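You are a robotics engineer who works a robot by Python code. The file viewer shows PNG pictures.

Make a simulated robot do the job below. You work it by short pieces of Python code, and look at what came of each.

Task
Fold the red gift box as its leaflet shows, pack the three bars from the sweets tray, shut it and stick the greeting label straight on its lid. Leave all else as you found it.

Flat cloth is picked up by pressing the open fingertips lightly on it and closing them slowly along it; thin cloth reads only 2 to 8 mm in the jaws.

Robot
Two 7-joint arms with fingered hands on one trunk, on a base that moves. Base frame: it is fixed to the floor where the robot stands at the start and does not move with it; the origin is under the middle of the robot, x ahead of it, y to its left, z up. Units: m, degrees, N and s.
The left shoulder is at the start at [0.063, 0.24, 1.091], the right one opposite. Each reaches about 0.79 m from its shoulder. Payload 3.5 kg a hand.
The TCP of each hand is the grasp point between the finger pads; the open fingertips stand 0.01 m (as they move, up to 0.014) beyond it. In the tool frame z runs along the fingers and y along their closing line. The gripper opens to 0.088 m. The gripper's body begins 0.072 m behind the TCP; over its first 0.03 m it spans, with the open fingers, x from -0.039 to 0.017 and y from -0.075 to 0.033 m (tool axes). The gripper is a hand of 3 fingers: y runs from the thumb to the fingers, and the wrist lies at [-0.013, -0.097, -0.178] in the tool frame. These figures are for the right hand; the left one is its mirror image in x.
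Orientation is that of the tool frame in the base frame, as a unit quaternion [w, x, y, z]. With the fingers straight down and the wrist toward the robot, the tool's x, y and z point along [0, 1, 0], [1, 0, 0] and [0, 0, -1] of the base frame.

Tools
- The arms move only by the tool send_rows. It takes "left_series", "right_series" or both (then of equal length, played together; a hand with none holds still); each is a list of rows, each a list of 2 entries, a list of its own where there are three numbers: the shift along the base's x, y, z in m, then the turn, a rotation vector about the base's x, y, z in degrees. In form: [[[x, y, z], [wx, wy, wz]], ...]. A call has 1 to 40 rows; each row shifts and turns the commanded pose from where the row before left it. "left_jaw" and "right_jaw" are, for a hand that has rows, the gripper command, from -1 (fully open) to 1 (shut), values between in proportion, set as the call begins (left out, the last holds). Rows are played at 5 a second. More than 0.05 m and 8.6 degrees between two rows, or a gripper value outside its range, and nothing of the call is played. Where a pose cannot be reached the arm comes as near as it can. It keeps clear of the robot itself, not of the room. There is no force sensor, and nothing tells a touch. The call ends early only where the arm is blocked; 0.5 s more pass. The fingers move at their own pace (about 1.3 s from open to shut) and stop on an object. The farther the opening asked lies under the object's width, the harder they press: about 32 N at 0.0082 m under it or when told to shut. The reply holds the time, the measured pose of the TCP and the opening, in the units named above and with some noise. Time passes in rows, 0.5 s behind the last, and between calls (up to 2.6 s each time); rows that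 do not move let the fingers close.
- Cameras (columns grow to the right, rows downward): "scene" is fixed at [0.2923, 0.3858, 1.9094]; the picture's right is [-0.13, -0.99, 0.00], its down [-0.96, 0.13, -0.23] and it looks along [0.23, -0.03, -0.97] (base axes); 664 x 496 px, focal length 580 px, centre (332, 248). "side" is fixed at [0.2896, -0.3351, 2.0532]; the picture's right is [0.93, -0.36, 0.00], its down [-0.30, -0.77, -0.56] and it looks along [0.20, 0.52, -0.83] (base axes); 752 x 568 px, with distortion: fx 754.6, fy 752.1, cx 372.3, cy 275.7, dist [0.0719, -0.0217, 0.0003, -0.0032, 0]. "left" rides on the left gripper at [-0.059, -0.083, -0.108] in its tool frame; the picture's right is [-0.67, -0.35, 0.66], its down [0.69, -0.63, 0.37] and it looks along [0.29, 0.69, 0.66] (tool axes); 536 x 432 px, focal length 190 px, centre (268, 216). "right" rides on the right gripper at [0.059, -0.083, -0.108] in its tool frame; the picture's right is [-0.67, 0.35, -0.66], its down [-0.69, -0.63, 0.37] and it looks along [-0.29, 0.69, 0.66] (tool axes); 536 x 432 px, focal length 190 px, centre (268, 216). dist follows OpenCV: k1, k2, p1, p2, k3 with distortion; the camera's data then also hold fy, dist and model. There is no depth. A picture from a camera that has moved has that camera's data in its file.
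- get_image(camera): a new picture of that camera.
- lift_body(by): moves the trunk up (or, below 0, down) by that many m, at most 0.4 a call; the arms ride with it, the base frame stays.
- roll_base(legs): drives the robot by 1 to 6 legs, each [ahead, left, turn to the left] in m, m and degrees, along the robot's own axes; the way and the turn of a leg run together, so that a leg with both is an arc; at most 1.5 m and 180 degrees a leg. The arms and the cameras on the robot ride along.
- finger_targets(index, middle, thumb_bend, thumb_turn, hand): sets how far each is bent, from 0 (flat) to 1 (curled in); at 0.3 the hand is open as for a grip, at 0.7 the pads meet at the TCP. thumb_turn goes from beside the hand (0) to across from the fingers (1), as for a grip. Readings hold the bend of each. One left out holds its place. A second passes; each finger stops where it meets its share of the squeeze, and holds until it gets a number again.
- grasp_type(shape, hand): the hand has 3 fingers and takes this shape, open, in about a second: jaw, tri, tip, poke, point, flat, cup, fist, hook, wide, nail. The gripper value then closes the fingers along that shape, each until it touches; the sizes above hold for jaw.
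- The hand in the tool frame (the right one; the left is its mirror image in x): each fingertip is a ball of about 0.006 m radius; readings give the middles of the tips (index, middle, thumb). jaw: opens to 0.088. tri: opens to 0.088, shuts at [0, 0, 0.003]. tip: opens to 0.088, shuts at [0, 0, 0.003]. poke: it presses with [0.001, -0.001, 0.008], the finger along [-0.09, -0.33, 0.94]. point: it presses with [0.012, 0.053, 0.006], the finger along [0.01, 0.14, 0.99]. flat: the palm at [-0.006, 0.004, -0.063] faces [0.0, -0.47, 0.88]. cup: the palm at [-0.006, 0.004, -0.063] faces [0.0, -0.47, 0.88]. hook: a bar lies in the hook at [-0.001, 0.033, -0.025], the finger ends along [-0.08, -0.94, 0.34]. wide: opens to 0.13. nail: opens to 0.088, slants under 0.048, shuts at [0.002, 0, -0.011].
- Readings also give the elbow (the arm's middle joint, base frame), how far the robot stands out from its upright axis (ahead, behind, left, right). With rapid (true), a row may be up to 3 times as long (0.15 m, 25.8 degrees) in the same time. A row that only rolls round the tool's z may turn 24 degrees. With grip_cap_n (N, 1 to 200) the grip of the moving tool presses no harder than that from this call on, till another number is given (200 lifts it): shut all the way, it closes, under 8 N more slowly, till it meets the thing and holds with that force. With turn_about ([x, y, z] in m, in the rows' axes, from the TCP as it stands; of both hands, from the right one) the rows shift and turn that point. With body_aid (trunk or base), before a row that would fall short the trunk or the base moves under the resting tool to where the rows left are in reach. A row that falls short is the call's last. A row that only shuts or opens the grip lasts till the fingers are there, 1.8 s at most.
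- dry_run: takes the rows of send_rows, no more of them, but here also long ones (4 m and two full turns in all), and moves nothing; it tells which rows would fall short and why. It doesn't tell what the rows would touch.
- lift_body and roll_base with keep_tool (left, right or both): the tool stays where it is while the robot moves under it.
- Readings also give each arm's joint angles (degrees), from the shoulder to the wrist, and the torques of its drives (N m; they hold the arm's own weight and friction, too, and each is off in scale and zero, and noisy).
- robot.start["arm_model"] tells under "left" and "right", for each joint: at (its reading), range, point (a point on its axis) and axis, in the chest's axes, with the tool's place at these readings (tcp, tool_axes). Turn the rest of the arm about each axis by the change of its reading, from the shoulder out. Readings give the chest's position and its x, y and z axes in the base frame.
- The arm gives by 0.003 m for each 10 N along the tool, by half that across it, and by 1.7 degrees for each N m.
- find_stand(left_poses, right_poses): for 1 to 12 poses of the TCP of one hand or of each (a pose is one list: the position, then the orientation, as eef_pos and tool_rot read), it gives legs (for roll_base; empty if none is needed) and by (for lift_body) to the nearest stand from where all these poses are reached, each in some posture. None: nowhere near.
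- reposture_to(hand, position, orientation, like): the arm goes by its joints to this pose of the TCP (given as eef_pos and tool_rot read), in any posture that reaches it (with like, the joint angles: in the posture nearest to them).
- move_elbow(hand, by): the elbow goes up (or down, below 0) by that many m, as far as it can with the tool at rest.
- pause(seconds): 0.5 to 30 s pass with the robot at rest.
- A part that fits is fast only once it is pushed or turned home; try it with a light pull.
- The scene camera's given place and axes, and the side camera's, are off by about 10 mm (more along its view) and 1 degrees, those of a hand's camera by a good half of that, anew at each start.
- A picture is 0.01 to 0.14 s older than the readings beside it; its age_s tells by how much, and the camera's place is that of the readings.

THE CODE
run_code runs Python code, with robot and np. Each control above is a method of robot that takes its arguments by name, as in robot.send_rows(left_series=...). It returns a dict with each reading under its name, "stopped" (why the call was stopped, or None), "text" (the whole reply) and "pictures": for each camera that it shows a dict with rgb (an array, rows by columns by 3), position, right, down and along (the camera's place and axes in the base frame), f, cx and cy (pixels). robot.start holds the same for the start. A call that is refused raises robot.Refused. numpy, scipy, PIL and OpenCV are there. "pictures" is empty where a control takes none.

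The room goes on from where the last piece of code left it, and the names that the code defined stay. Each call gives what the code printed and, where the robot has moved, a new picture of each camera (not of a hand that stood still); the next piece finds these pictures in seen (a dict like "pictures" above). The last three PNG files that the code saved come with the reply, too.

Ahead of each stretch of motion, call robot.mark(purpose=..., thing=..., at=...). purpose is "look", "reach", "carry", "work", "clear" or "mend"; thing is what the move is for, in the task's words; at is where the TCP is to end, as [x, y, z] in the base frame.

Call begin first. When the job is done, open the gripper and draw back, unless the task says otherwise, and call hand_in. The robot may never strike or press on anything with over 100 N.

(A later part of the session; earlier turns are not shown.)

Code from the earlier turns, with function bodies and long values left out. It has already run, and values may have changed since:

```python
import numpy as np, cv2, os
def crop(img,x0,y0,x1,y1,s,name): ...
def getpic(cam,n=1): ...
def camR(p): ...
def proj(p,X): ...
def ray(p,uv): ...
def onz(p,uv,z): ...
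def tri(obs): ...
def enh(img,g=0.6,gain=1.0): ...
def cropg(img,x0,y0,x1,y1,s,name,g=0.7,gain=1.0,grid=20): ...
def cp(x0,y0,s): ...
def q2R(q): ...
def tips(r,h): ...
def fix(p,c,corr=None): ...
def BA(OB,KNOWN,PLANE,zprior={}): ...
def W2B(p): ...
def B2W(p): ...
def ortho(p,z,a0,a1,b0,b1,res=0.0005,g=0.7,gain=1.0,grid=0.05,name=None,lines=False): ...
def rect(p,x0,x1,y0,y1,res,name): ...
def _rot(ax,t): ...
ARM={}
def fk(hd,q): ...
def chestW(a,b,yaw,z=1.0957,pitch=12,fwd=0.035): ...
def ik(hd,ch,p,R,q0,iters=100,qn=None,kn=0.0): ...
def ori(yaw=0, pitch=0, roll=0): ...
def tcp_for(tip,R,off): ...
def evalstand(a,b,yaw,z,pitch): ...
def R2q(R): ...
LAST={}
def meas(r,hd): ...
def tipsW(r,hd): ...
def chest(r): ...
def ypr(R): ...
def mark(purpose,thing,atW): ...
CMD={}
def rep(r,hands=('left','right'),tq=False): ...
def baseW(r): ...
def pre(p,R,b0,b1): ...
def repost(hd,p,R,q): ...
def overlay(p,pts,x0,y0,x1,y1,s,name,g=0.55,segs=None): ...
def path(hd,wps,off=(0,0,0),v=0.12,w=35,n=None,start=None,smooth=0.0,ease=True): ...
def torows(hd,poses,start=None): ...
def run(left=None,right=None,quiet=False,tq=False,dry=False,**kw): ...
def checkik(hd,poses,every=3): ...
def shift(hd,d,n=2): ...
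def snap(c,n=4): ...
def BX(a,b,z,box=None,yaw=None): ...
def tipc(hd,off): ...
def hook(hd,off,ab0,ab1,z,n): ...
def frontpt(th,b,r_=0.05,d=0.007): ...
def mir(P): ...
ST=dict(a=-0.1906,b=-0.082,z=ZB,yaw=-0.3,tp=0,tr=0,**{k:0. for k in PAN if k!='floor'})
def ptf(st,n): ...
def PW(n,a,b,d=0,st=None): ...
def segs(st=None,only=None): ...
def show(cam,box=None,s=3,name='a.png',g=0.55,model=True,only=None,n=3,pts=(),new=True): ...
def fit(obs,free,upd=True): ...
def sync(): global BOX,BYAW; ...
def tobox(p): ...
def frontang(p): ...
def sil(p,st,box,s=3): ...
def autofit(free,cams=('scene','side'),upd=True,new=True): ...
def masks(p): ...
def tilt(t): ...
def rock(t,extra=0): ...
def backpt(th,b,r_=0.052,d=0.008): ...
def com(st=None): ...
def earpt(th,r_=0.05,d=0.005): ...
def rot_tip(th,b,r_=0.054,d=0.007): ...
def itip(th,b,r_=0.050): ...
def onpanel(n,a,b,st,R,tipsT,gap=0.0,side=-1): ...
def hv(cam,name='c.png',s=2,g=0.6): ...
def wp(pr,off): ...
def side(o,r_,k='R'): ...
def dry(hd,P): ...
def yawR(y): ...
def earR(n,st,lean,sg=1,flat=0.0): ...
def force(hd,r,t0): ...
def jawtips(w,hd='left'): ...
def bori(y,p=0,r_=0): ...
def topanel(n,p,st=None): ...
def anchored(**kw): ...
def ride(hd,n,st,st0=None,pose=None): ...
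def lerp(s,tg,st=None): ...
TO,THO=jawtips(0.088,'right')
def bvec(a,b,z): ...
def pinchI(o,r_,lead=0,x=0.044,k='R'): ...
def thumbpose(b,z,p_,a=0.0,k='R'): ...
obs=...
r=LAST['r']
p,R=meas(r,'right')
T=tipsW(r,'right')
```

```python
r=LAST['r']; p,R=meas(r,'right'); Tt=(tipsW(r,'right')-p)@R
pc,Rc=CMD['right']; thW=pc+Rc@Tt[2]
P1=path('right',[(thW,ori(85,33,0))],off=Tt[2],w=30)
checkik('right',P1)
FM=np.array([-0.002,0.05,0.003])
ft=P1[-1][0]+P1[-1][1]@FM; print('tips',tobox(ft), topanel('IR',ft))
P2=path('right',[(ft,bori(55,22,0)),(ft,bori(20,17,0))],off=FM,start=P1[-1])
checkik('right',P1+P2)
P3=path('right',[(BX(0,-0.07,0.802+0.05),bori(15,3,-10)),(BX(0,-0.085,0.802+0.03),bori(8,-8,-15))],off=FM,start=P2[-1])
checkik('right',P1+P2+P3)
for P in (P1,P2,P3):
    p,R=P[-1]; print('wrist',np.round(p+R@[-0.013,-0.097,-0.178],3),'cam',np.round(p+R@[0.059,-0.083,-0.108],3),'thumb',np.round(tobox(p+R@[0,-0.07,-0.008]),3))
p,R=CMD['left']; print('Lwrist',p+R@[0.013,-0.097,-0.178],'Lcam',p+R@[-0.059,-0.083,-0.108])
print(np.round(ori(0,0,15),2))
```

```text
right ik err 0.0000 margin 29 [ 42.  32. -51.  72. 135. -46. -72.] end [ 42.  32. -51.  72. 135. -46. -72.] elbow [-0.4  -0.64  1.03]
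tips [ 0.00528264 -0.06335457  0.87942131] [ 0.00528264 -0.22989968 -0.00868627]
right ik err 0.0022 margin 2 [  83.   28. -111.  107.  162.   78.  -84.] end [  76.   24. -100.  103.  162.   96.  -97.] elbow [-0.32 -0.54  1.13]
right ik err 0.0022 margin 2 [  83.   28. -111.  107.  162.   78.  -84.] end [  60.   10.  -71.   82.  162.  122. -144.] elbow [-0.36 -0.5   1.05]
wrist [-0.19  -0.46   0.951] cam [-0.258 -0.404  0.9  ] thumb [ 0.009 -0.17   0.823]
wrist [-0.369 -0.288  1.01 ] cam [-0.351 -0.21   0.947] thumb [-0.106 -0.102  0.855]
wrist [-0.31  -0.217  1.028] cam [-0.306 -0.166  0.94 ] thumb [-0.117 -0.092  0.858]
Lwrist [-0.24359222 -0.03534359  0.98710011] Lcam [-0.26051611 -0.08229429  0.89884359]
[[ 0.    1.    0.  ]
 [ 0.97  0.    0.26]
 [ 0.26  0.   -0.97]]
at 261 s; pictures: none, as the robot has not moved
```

```python
print(ARM['right']['rng'].T)
dry('right',P1+P2+P3)
ch=chest(r); q=np.array(r['right_joint angles'])
for pp in (P1+P2+P3):
    q,e,pts=ik('right',ch,*pp,q); print(np.round(q),round(e,4),np.round(pts[3],2),ypr(pp[1]))
for j in robot.start['arm_model']['right']['joints'] if 'joints' in robot.start['arm_model']['right'] else robot.start['arm_model']['right']: print(j)
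```

```text
[[ -66.  -23. -147.    2. -164. -164. -172.]
 [ 170.  147.  147.  144.  164.  164.  172.]]
every row is in reach
right fingertips at the last pose, as now bent (base frame): [[0.45, 0.266, 0.838], [0.448, 0.246, 0.834], [0.372, 0.223, 0.836]]
[ 67.  35. -80.  77. 111. -41. -29.] 0.0 [-0.33 -0.61  1.12] [85.1  3.6 -0. ]
[ 63.  36. -76.  77. 113. -40. -35.] 0.0 [-0.34 -0.62  1.11] [85.1  8.3 -0. ]
[ 59.  36. -71.  77. 117. -39. -43.] 0.0 [-0.35 -0.63  1.09] [85.1 13.7 -0. ]
[ 54.  36. -66.  77. 122. -39. -52.] 0.0 [-0.37 -0.64  1.07] [85.  19.3 -0. ]
[ 49.  35. -60.  76. 127. -41. -60.] 0.0 [-0.38 -0.64  1.05] [85.  24.7 -0. ]
[ 45.  34. -55.  74. 132. -44. -67.] 0.0 [-0.39 -0.64  1.04] [85.  29.4 -0. ]
[ 42.  32. -51.  72. 135. -46. -72.] 0.0 [-0.4  -0.64  1.03] [85. 33. -0.]
[ 42.  34. -53.  77. 131. -39. -68.] 0.0 [-0.41 -0.65  1.03] [81.5 32.   0.3]
[ 43.  37. -57.  82. 125. -30. -63.] 0.0001 [-0.41 -0.66  1.04] [77.2 30.8  0.6]
[ 46.  41. -66.  87. 115. -17. -53.] 0.0 [-0.4  -0.67  1.05] [72.3 29.4  0.8]
[ 66.  45. -95.  93. 107.  10. -38.] 0.0 [-0.35 -0.66  1.13] [66.9 27.8  0.9]
[  77.   42. -111.   97.  125.   27.  -51.] 0.0 [-0.33 -0.63  1.17] [61.1 26.1  0.9]
[  83.   39. -117.  101.  136.   38.  -59.] 0.0 [-0.32 -0.61  1.19] [55.  24.4  0.6]
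[  86.   36. -120.  104.  145.   47.  -65.] 0.0001 [-0.31 -0.59  1.2 ] [48.8 22.6  0.2]
[  88.   33. -121.  106.  151.   56.  -68.] 0.0 [-0.31 -0.57  1.21] [42.5 21.4  0.2]
[  89.   30. -121.  107.  156.   64.  -71.] 0.0 [-0.31 -0.56  1.21] [36.3 20.5  0.3]
[  90.   28. -120.  107.  160.   71.  -73.] 0.0 [-0.3  -0.54  1.21] [30.3 19.7  0.4]
[  83.   28. -111.  107.  162.   78.  -84.] 0.0022 [-0.31 -0.55  1.18] [24.8 18.9  0.4]
[  78.   28. -104.  106.  162.   86.  -92.] 0.0002 [-0.32 -0.56  1.15] [19.7 18.1  0.3]
[  76.   26. -102.  105.  162.   92.  -95.] 0.0002 [-0.32 -0.55  1.14] [15.3 17.5  0.1]
[  76.   24. -100.  103.  162.   96.  -97.] 0.0002 [-0.32 -0.54  1.13] [11.7 17.   0. ]
[  70.   23.  -93.  102.  162.  100. -108.] 0.0002 [-0.33 -0.55  1.11] [10.3 13.6 -2.3]
[  65.   21.  -86.   99.  162.  105. -119.] 0.0002 [-0.34 -0.54  1.09] [ 8.6  9.1 -5.4]
[  63.   18.  -80.   95.  162.  110. -129.] 0.0002 [-0.35 -0.53  1.07] [ 7.   4.2 -9.1]
[  61.   15.  -76.   90.  162.  115. -136.] 0.0002 [-0.36 -0.52  1.06] [  4.3  -0.7 -11.5]
[  60.   12.  -73.   85.  162.  119. -140.] 0.0002 [-0.36 -0.51  1.06] [  1.6  -4.9 -13.4]
[  60.   10.  -71.   82.  162.  122. -144.] 0.0002 [-0.36 -0.5   1.05] [ -0.3  -8.  -15. ]
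at
range
point
axis
slides
tcp
tool_axes
at 261 s; pictures: scene, side
```

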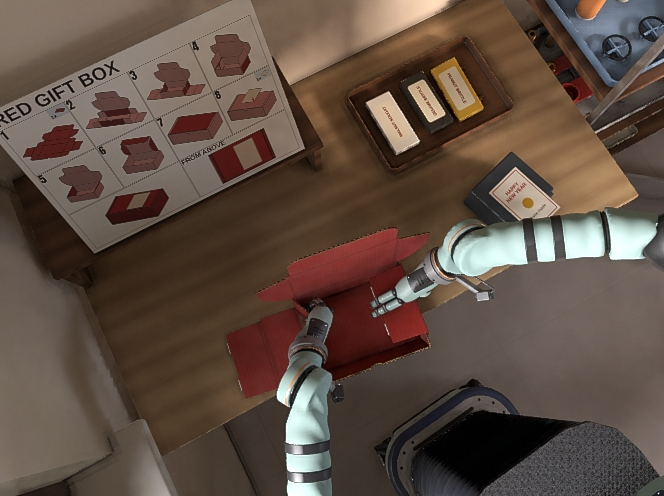

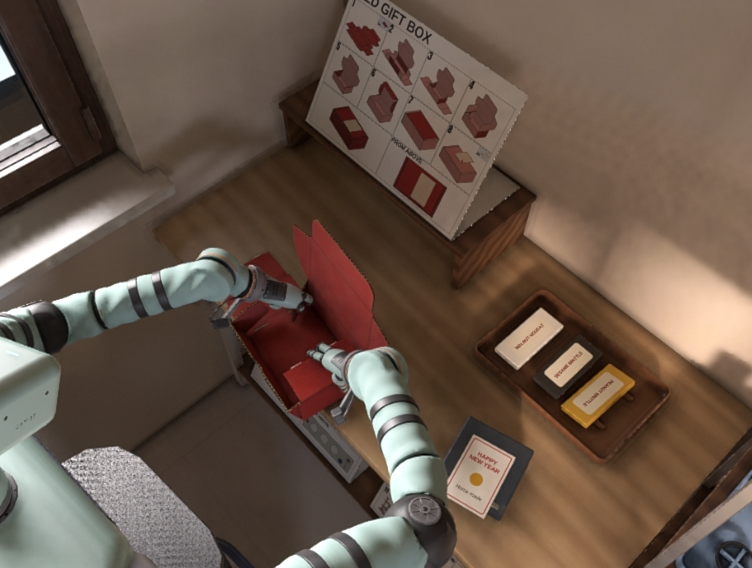

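```python
mark('work','red gift box: right inner wall',P1[-1][0])
r=run(left=shift('left',[0,0,-0.0015],3),right=P1,tq=True)
r=robot.finger_targets(index=0.3,middle=0.3,hand='right'); LAST['r']=r; rep(r,['right'])
print(r['right_fingertips'], np.round([tobox(t) for t in tipsW(r,'right')],4))
show('scene',s=4,name='a.png'); show('side',s=4,name='b.png'); hv('right');
```

```text
L t263.3 p[-0.1291 -0.0992  0.8338] ypr[-49.3   9.1  20.9] w0.0000 err[-0.1  0.5  3.1] 0.2deg
   q [ 30  29 -27  85  57 -53 -22] elb [-0.51  0.07  0.99] bend [0.71, 0.71, 0.68, 1.0] tips [[-0.1304, -0.1026, 0.8293], [-0.1201, -0.0944, 0.8358], [-0.1329, -0.0926, 0.8306]]
   tq [9.93, 2.82, 1.66, 4.21, 0.65, 0.31, 0.03]
R t263.3 p[-0.1858 -0.2814  0.852 ] ypr[85.1 32.8 -0.1] w0.0735 err[ 1.8 -0.5 -2.7] 0.2deg
   q [ 42  32 -50  73 134 -47 -71] elb [-0.41 -0.64  1.02] bend [0.12, 0.2, 0.33, 1.0] tips [[-0.1894, -0.2278, 0.8984], [-0.1725, -0.2288, 0.8893], [-0.1838, -0.2931, 0.8388]]
   tq [8.91, 1.66, 4.63, 2.56, 0.73, 0.59, 0.05]
R t264.3 p[-0.1859 -0.2811  0.8518] ypr[85.3 32.9 -0.3] w0.0739 err[ 1.7 -0.1 -2.9] 0.4deg
   q [ 42  32 -50  73 134 -47 -71] elb [-0.4  -0.64  1.03] bend [0.12, 0.21, 0.2, 1.0] tips [[-0.1885, -0.2277, 0.8971], [-0.1731, -0.2299, 0.8878], [-0.1842, -0.2941, 0.8382]]
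[[0.0068, 0.0691, -0.0092], [-0.0087, 0.0632, -0.0019], [-0.0027, -0.0182, 0.0044]] [[-0.0028 -0.0544  0.8971]
 [ 0.0128 -0.0544  0.8878]
 [ 0.0111 -0.1195  0.8382]]
at 264 s; pictures: scene, right, side, a.png, b.png, c.png
```

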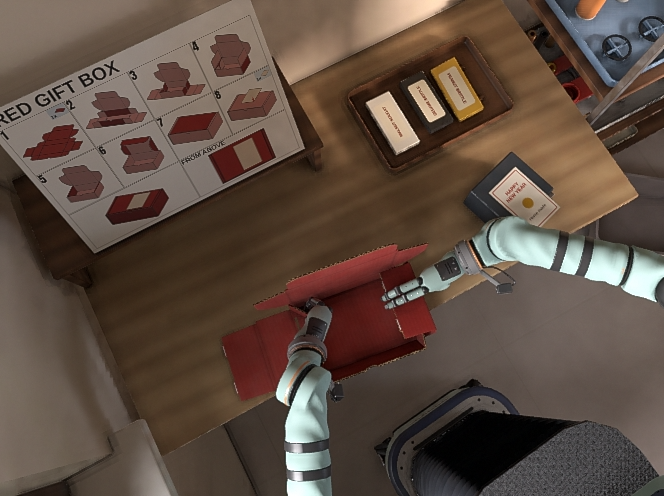

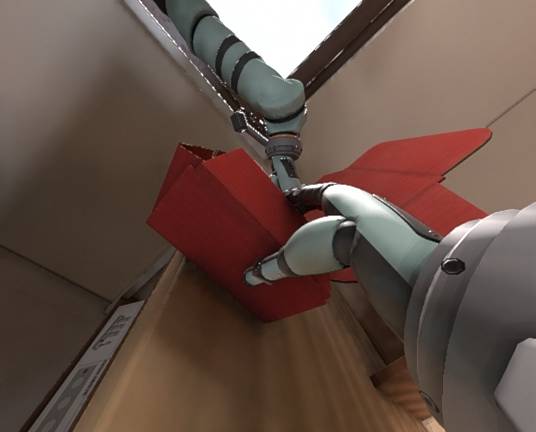

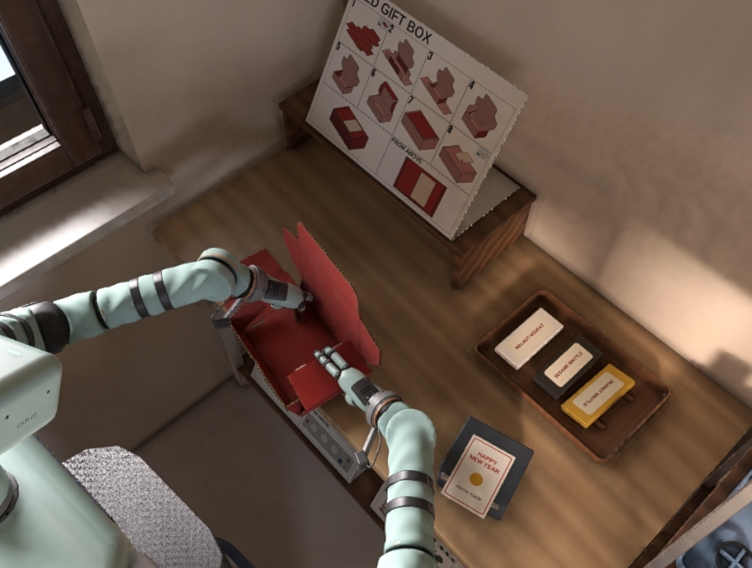

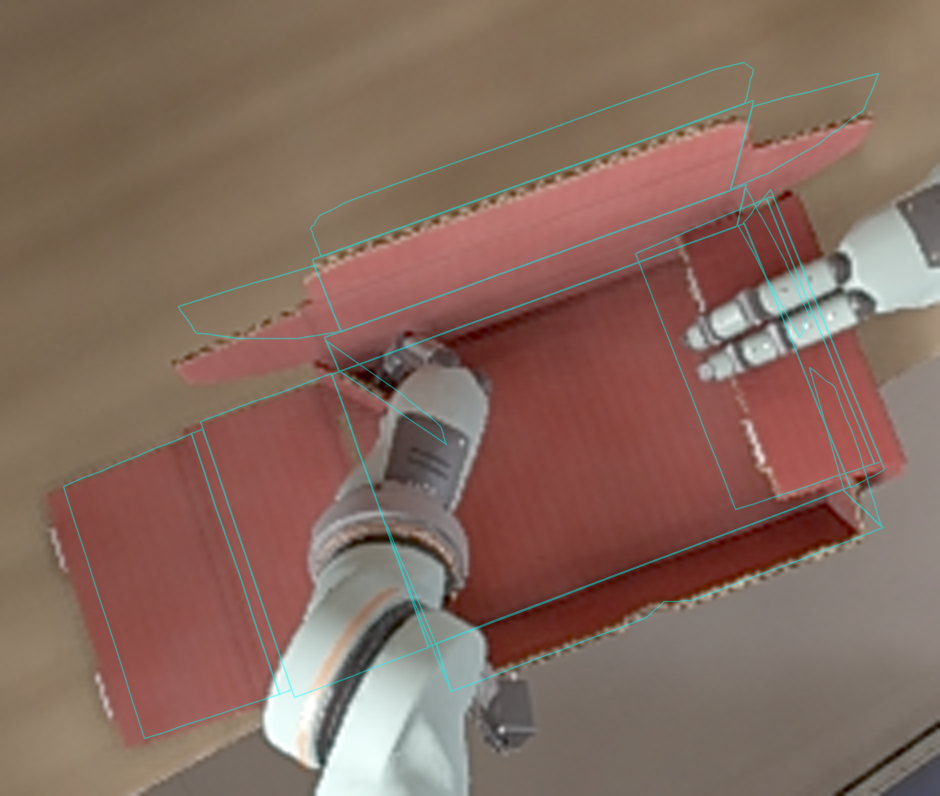

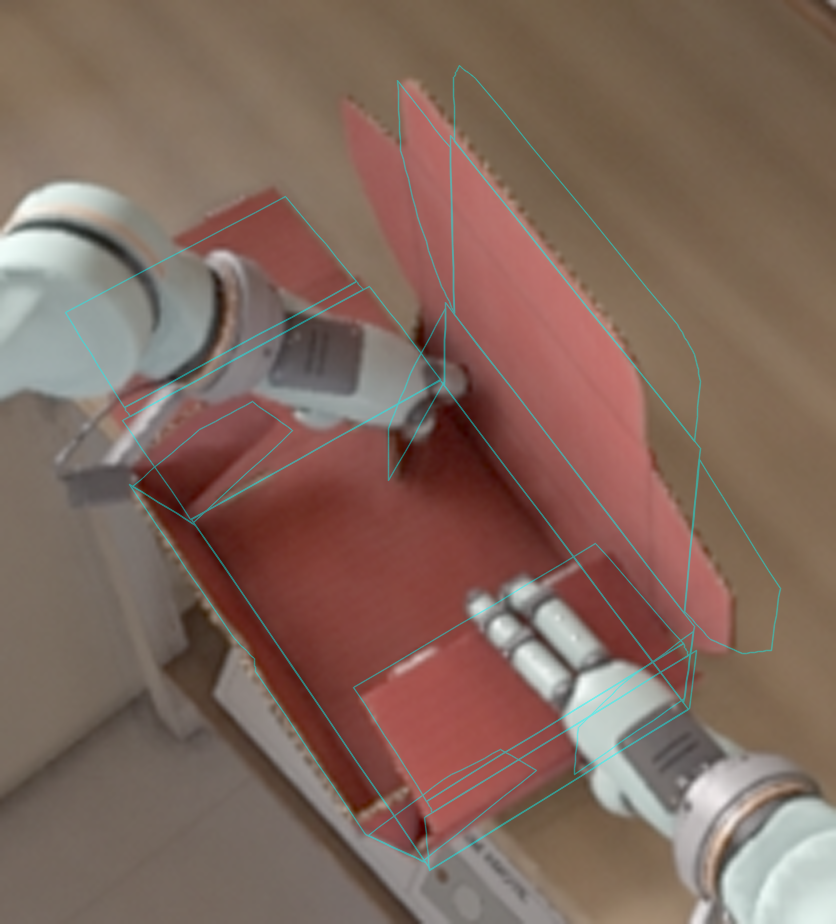

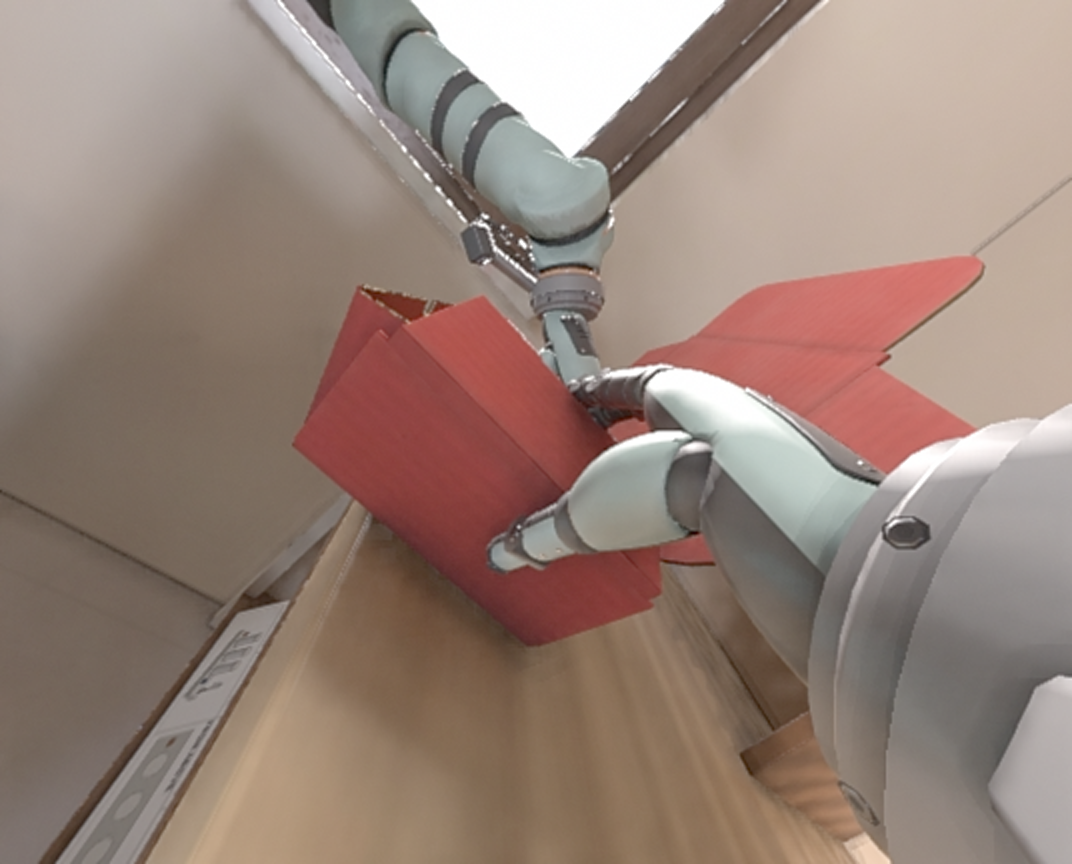

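```python
obs=[('scene',(50,496),'IL',0.0633,0.2495),('scene',(130,745),'IL',-0.0633,0.2495),('scene',(862,533),'F',-0.137,-0.105),('scene',(778,497),'IR',-0.0633,-0.2495),('scene',(678,238),'IR',0.0633,-0.2495),
('scene',(905,468),'OR',-0.07,-0.177),('scene',(792,192),'OR',0.07,-0.177),('scene',(652,604),'F',-0.126,0),
('side',(275,188),'IL',0.0633,0.2495),('side',(358,820),'F',-0.137,-0.105),('side',(355,695),'IR',-0.0633,-0.2495),('side',(608,550),'IR',0.0633,-0.2495),('side',(343,97),'DL',0.246,0.157),('side',(730,595),'DR',0.246,-0.157),('scene',(172,362),'DL',0.246,0.157),('scene',(872,118),'DR',0.246,-0.157)]
fit(obs,['a','b','yaw','F','B','OR','IR','DL','DR']); sync()
show('scene',s=4,name='a.png',new=False); show('side',s=4,name='b.png',new=False); show('right',box=(100,100,500,350),s=3,name='c.png')
print([np.round(topanel('IR',t),4) for t in tipsW(r,'right')],np.round(topanel('OR',tipsW(r,'right')[2]),4))
```

```text
{'a': -0.18, 'b': -0.166, 'yaw': -8.6, 'F': 72.8, 'B': 92.6, 'OR': 68.5, 'IR': 42.7, 'DL': -11.2, 'DR': -10.0} res [-0.2 -0.2 -0.2  0.9  0.9 -0.2  0.   0.7 -0.6 -0.1  0.6  0.5  0.6 -0.5
 -1.4  0.6 -0.2 -0.  -0.5 -0.9  1.3 -0.4 -0.  -0.6  0.2 -1.5  0.3 -0.2
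  1.8  0.5  1.1 -0.2]
[array([ 0.0008, -0.2568, -0.0003]), array([ 0.0163, -0.2536,  0.0084]), array([ 0.015 , -0.1751,  0.0317])] [ 0.015  -0.1494 -0.0038]
at 264 s; pictures: a.png, b.png, c.png
```

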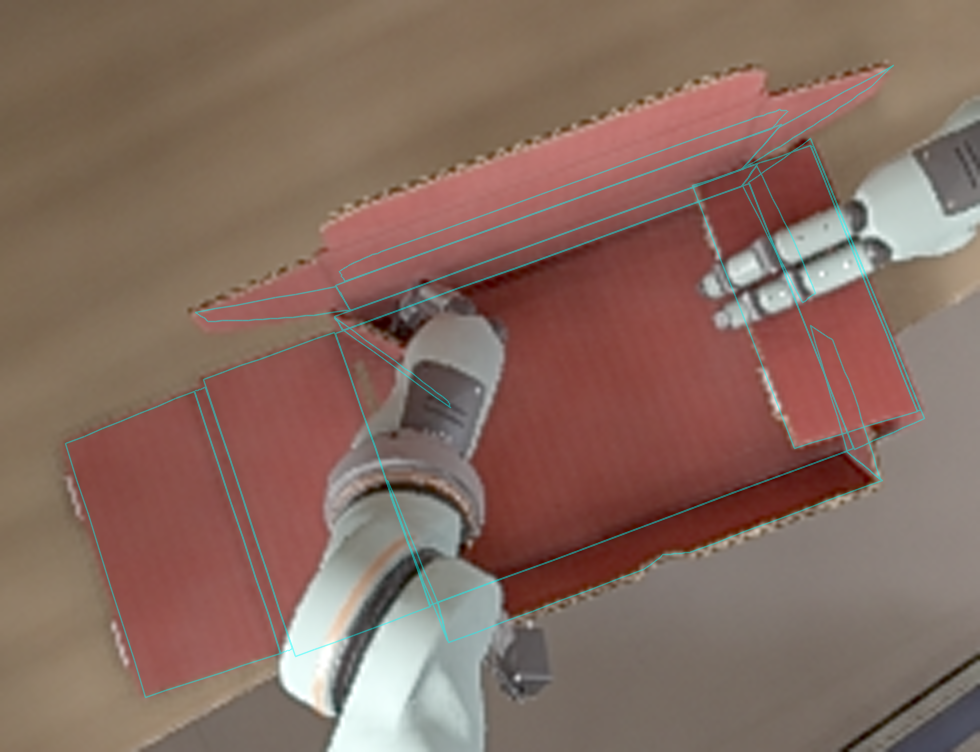

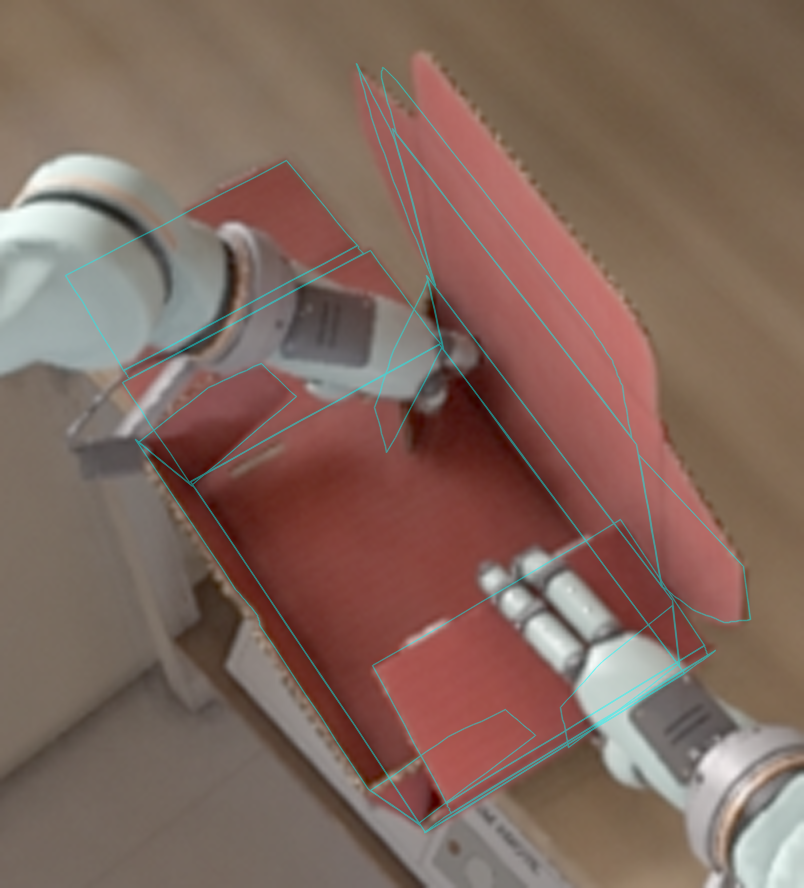

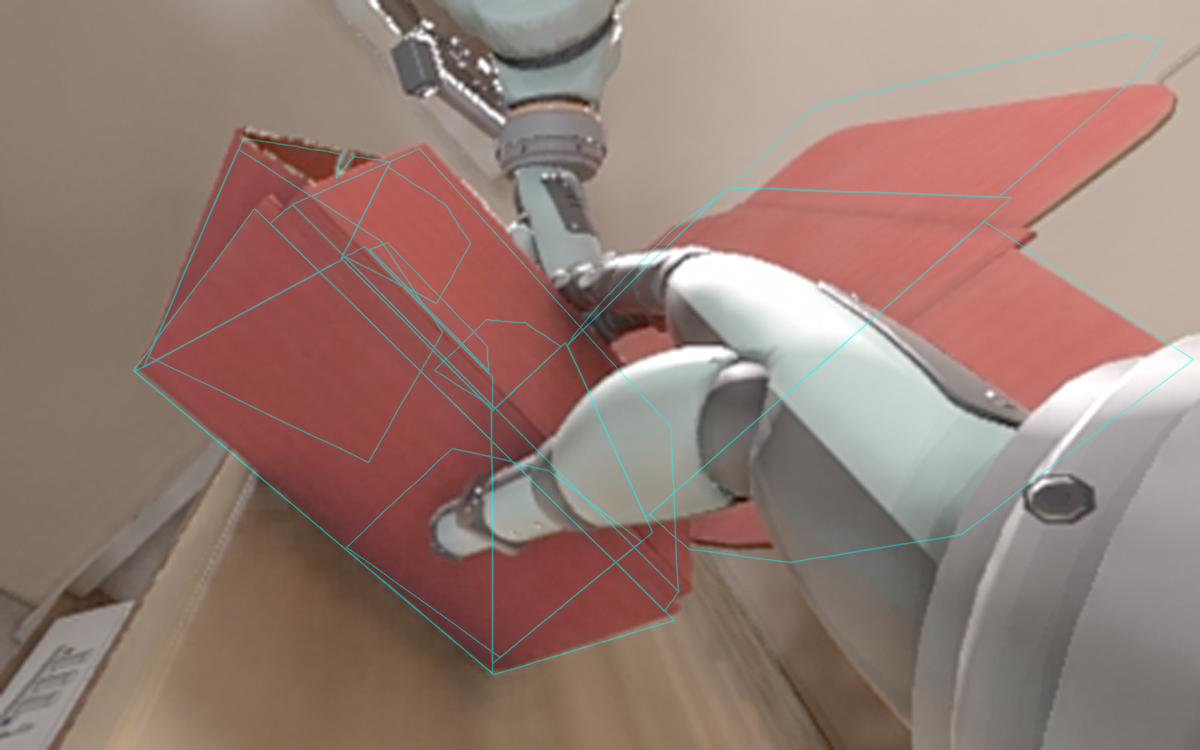

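```python
TJ=[np.array([0.005,0.049,0.002]),np.array([-0.009,0.05,0.003])]; MJ=np.mean(TJ,0)
Z0=0.802
def sideS(th,ph,k='R'): return side(th,(ph-th)/2,k)
pre=onpanel('IR',-0.014,-0.183-0.043,sideS(45,100),bori(0,14,25),TJ,gap=0.016)
print('pre tcp',np.round(tobox(pre[0]),3),'tips',np.round(tobox(pre[0]+pre[1]@MJ),3))
PA=path('right',[(BX(0.008,-0.137,Z0+0.088),bori(93,21)),(BX(0.003,-0.155,Z0+0.14),bori(80,8)),(BX(-0.04,-0.2,Z0+0.14),bori(35,5,12)),(pre[0]+[0,-0.003,0.02],bori(5,12,23)),pre],v=0.12,w=45,smooth=0.25)
print(len(PA)); checkik('right',PA)
sts=[(55,120,17,20),(63,140,21,14),(70,163,26,6)]
PB=path('right',[onpanel('IR',-0.014,-0.226,sideS(t,f),bori(-3,pt,rl),TJ) for t,f,pt,rl in sts],start=PA[-1],v=0.06)
checkik('right',PA+PB)
ch=chest(LAST['r']); q=np.array(LAST['r']['right_joint angles'])
for p,R in (PA+PB)[::2]+[PB[-1]]:
    q,e,pts=ik('right',ch,p,R,q); print(np.round(q),'tips',np.round(tobox(p+R@MJ)-[0,0,Z0],3),'th',np.round(tobox(p+R@THO)-[0,0,Z0],3),'cam',np.round(p+R@[0.059,-0.083,-0.108],2),'elb',np.round(pts[3],2))
d=robot.dry_run(right_series=torows('right',(PA+PB)[:40])); print(d['text'][:300])
```

```text
pre tcp [-0.063 -0.174  0.895] tips [-0.014 -0.18   0.903]
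18
right ik err 0.0002 margin 15 [ 44.  47. -67. 129.  33. -91. 127.] end [  36.   37.  -67.  125.   21. -103.  141.] elbow [-0.44 -0.67  1.01]
right ik err 0.0002 margin 15 [ 44.  47. -67. 129.  33. -91. 127.] end [  41.    9.  -72.   97.   18. -126.  140.] elbow [-0.43 -0.52  0.98]
[ 44.  36. -54.  77. 130. -44. -65.] tips [ 0.008 -0.077  0.085] th [ 0.012 -0.164  0.038] cam [-0.26 -0.41  0.92] elb [-0.4  -0.65  1.04]
[ 54.  44. -64.  87. 121. -38. -47.] tips [ 0.007 -0.089  0.105] th [ 0.01  -0.182  0.071] cam [-0.26 -0.41  0.96] elb [-0.37 -0.67  1.09]
[ 69.  52. -81.  99.  99. -28. -11.] tips [ 0.011 -0.101  0.13 ] th [-0.001 -0.198  0.111] cam [-0.28 -0.4   1.01] elb [-0.35 -0.68  1.17]
[ 73.  56. -84. 108.  73. -32.  31.] tips [ 0.012 -0.118  0.144] th [-0.023 -0.211  0.131] cam [-0.3  -0.39  1.04] elb [-0.35 -0.7   1.2 ]
[ 65.  59. -77. 117.  57. -45.  63.] tips [ 0.009 -0.141  0.144] th [-0.05  -0.22   0.133] cam [-0.33 -0.38  1.04] elb [-0.37 -0.72  1.17]
[ 59.  58. -72. 124.  50. -61.  88.] tips [ 0.004 -0.165  0.141] th [-0.075 -0.224  0.133] cam [-0.34 -0.37  1.05] elb [-0.38 -0.72  1.15]
[ 51.  54. -68. 129.  41. -76. 110.] tips [-0.002 -0.174  0.135] th [-0.093 -0.211  0.123] cam [-0.36 -0.35  1.04] elb [-0.39 -0.72  1.11]
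[ 44.  47. -67. 129.  33. -91. 127.] tips [-0.008 -0.176  0.125] th [-0.105 -0.19   0.11 ] cam [-0.37 -0.32  1.03] elb [-0.41 -0.7   1.06]
[  38.   40.  -67.  127.   25. -101.  138.] tips [-0.013 -0.179  0.112] th [-0.111 -0.174  0.094] cam [-0.37 -0.3   1.01] elb [-0.43 -0.68  1.03]
[  36.   35.  -68.  124.   21. -105.  141.] tips [-0.014 -0.174  0.102] th [-0.111 -0.162  0.081] cam [-0.37 -0.29  1.  ] elb [-0.43 -0.66  1.01]
[  37.   30.  -67.  121.   22. -110.  142.] tips [-0.014 -0.159  0.103] th [-0.11  -0.145  0.081] cam [-0.37 -0.26  0.99] elb [-0.43 -0.63  1.  ]
[  37.   24.  -67.  117.   22. -116.  142.] tips [-0.014 -0.139  0.105] th [-0.109 -0.123  0.08 ] cam [-0.36 -0.24  0.99] elb [-0.43 -0.6   0.99]
[  39.   18.  -68.  110.   21. -121.  141.] tips [-0.014 -0.119  0.103] th [-0.107 -0.104  0.072] cam [-0.36 -0.21  0.98] elb [-0.43 -0.57  0.98]
[  40.   12.  -70.  103.   20. -125.  141.] tips [-0.014 -0.103  0.097] th [-0.105 -0.089  0.06 ] cam [-0.36 -0.18  0.96] elb [-0.43 -0.54  0.98]
[  41.    9.  -72.   97.   18. -126.  140.] tips [-0.014 -0.091  0.09 ] th [-0.104 -0.08   0.048] cam [-0.36 -0.16  0.94] elb [-0.43 -0.52  0.98]
[  41.    9.  -72.   97.   18. -126.  140.] tips [-0.014 -0.091  0.09 ] th [-0.104 -0.08   0.048] cam [-0.36 -0.16  0.94] elb [-0.43 -0.52  0.98]
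every row is in reach
right fingertips at the last pose, as now bent (base frame): [[0.426, 0.253, 0.91], [0.425, 0.238, 0.899], [0.355, 0.236, 0.858]]
at 264 s; pictures: scene, side
```

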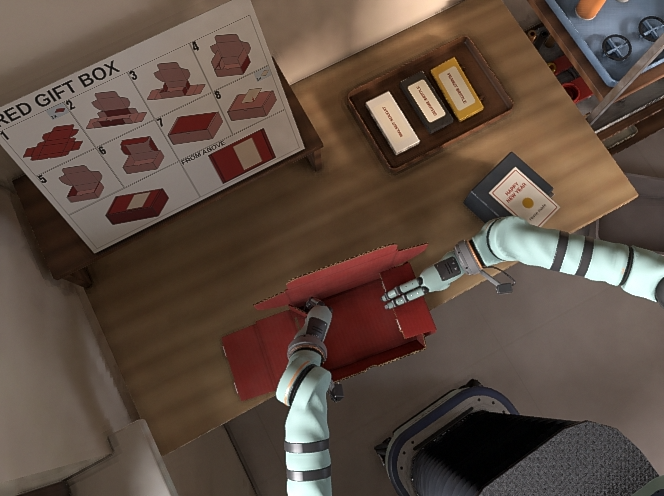

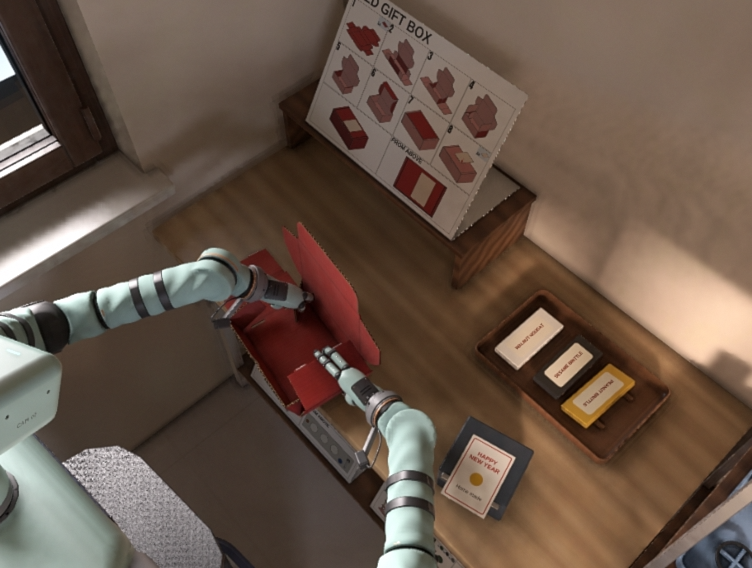

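```python
PC=path('right',[onpanel('IR',-0.012,-0.226,sideS(t,f),bori(-3,pt,rl),TJ) for t,f,pt,rl in [(76,190,18,-2),(82,220,2,-10),(87,250,-10,-16),(90,270,-14,-18)]],start=PB[-1],v=0.06)
checkik('right',PA+PB+PC)
mark('mend','red gift box: right side wall and front wall',pre[0])
r=robot.finger_targets(thumb_bend=0.15,hand='right'); LAST['r']=r; print(r['right_fingertips'],r['right_bend'])
r=run(right=PA[:5],quiet=True); print(r['right_fingertips'],r['right_bend'])
show('scene',s=3,name='a.png'); show('side',s=3,name='b.png');
```

```text
right ik err 0.0002 margin 15 [ 44.  47. -67. 129.  33. -91. 127.] end [  47.   -8.  -44.   67.   51. -139.  118.] elbow [-0.43 -0.43  1.01]
[[0.0066, 0.0688, -0.0085], [-0.0087, 0.0632, -0.0019], [-0.0053, -0.0394, 0.0041]] [0.12, 0.21, 0.33, 1.0]
[[0.0066, 0.0688, -0.0085], [-0.0087, 0.0632, -0.0019], [-0.0081, -0.057, -0.0022]] [0.12, 0.21, 0.23, 1.0]
at 267 s; pictures: scene, right, side, a.png, b.png
```

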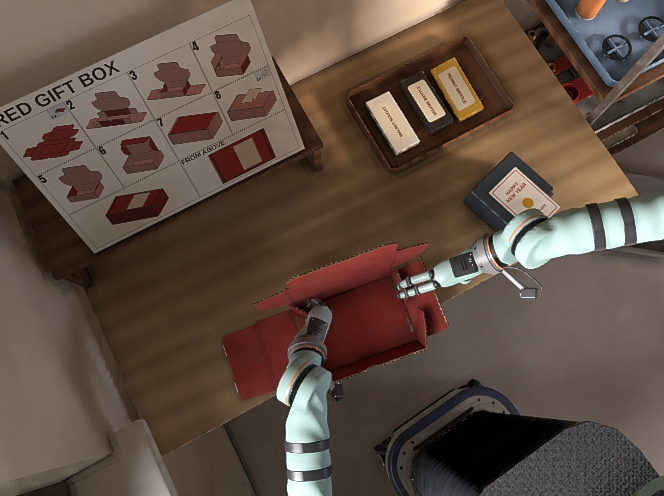

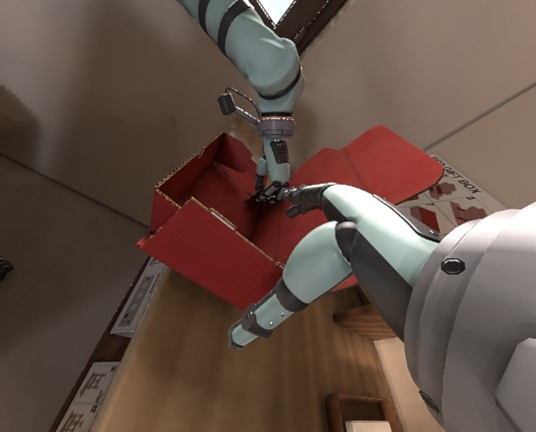

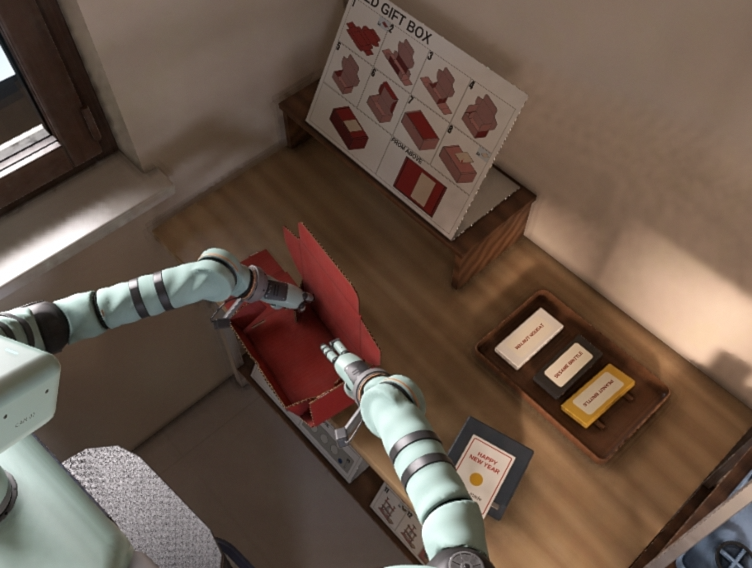

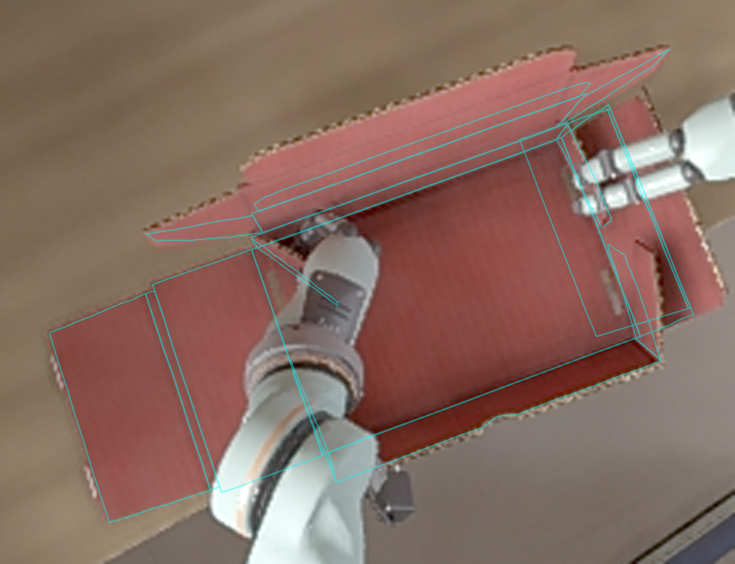

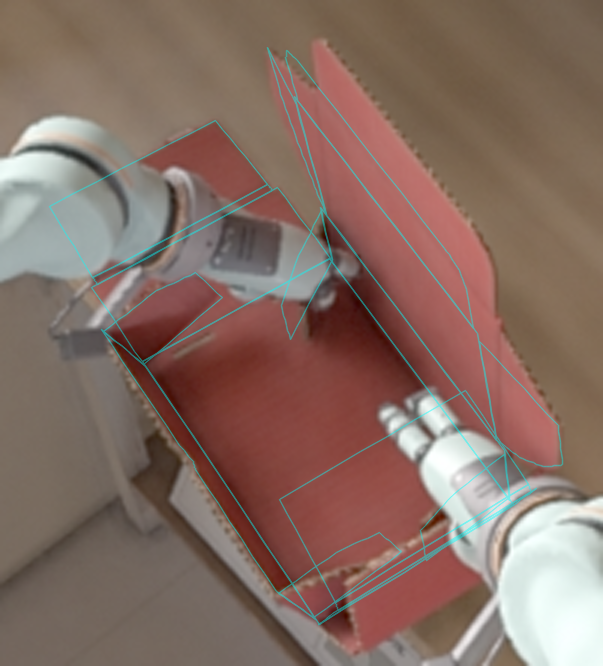

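```python
ST.update(OR=45,SR=27,IR=27,FR=74,BR=80,BL=135,lid=-4,DL=-8,DR=-5)
show('right',box=(100,100,400,350),s=4,name='c.png'); show('scene',box=(370,230,470,370),s=7,name='a.png'); show('side',box=(260,330,400,450),s=7,name='b.png');
```

```text
at 267 s; pictures: c.png, a.png, b.png
```

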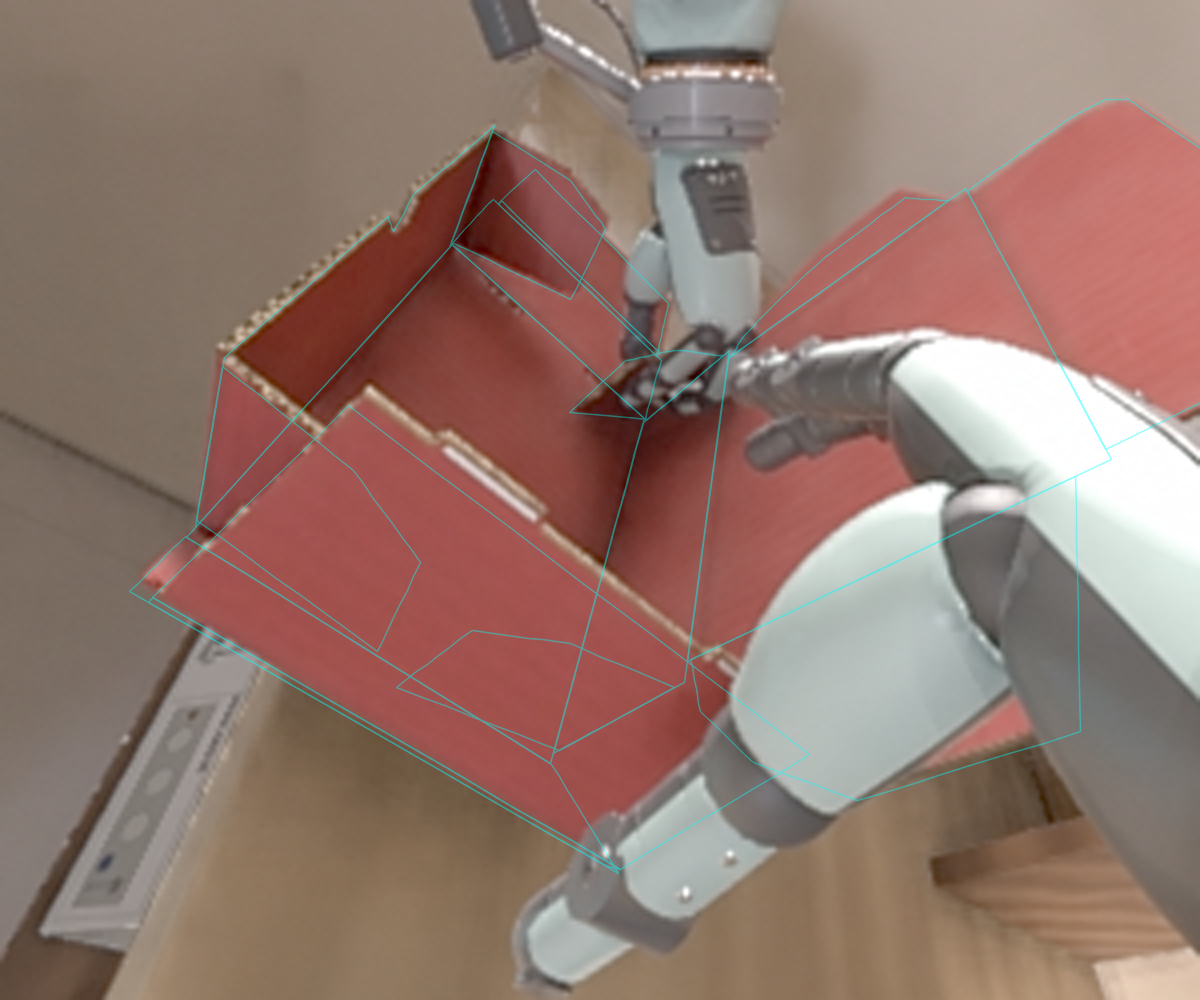

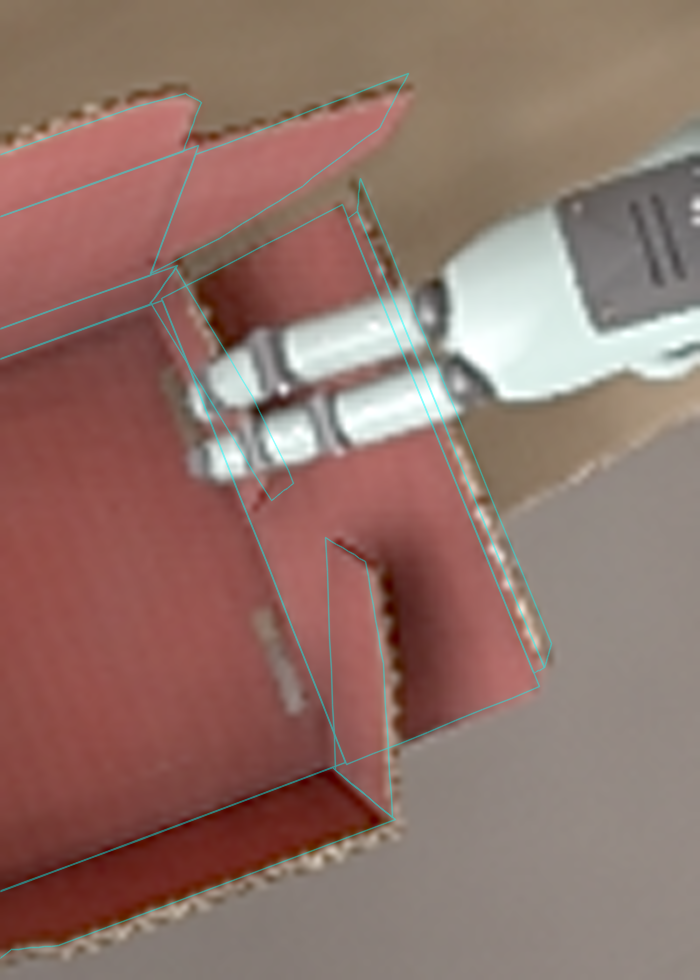

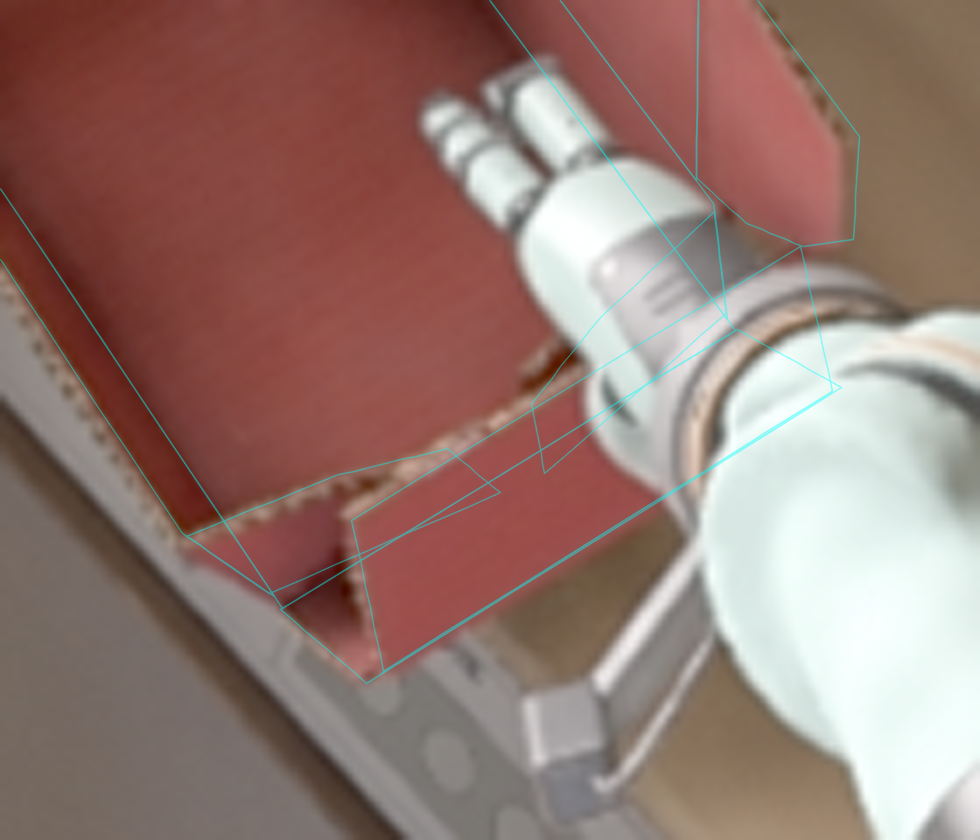

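```python
ST.update(OR=46,SR=27.5,IR=27.5,F=71.5)
PB=path('right',[onpanel('IR',-0.016,-0.226,sideS(t,f),bori(-3,pt,rl),TJ) for t,f,pt,rl in [(55,120,17,20),(63,140,21,14),(68,156,25,8)]],start=PA[-1],v=0.06)
mark('work','red gift box: right side wall',PB[-1][0])
r=run(right=PA[5:]+PB,right_jaw=-1,tq=True); print(r['right_fingertips'])
ST.update(sideS(68,156))
show('right',box=(100,100,400,350),s=4,name='c.png'); show('scene',s=4,name='a.png'); show('side',s=4,name='b.png');
```

```text
R t272.8 p[-0.2552 -0.2441  0.8742] ypr[-11.9  25.4   7.7] w0.0845 err[-0.9  1.4 -4.1] 0.6deg
   q [  39   10  -71  100   16 -126  140] elb [-0.44 -0.52  0.98] bend [0.34, 0.3, 0.3, 0.97] tips [[-0.2125, -0.2514, 0.8931], [-0.2117, -0.2645, 0.8916], [-0.2989, -0.2322, 0.8514]]
   tq [5.62, -0.96, 2.51, 2.44, -0.26, 0.03, 0.01]
[[0.0042, 0.047, 0.0019], [-0.0086, 0.0503, 0.0032], [-0.0004, -0.0507, 0.0013]]
at 274 s; pictures: scene, right, side, c.png, a.png, b.png
```

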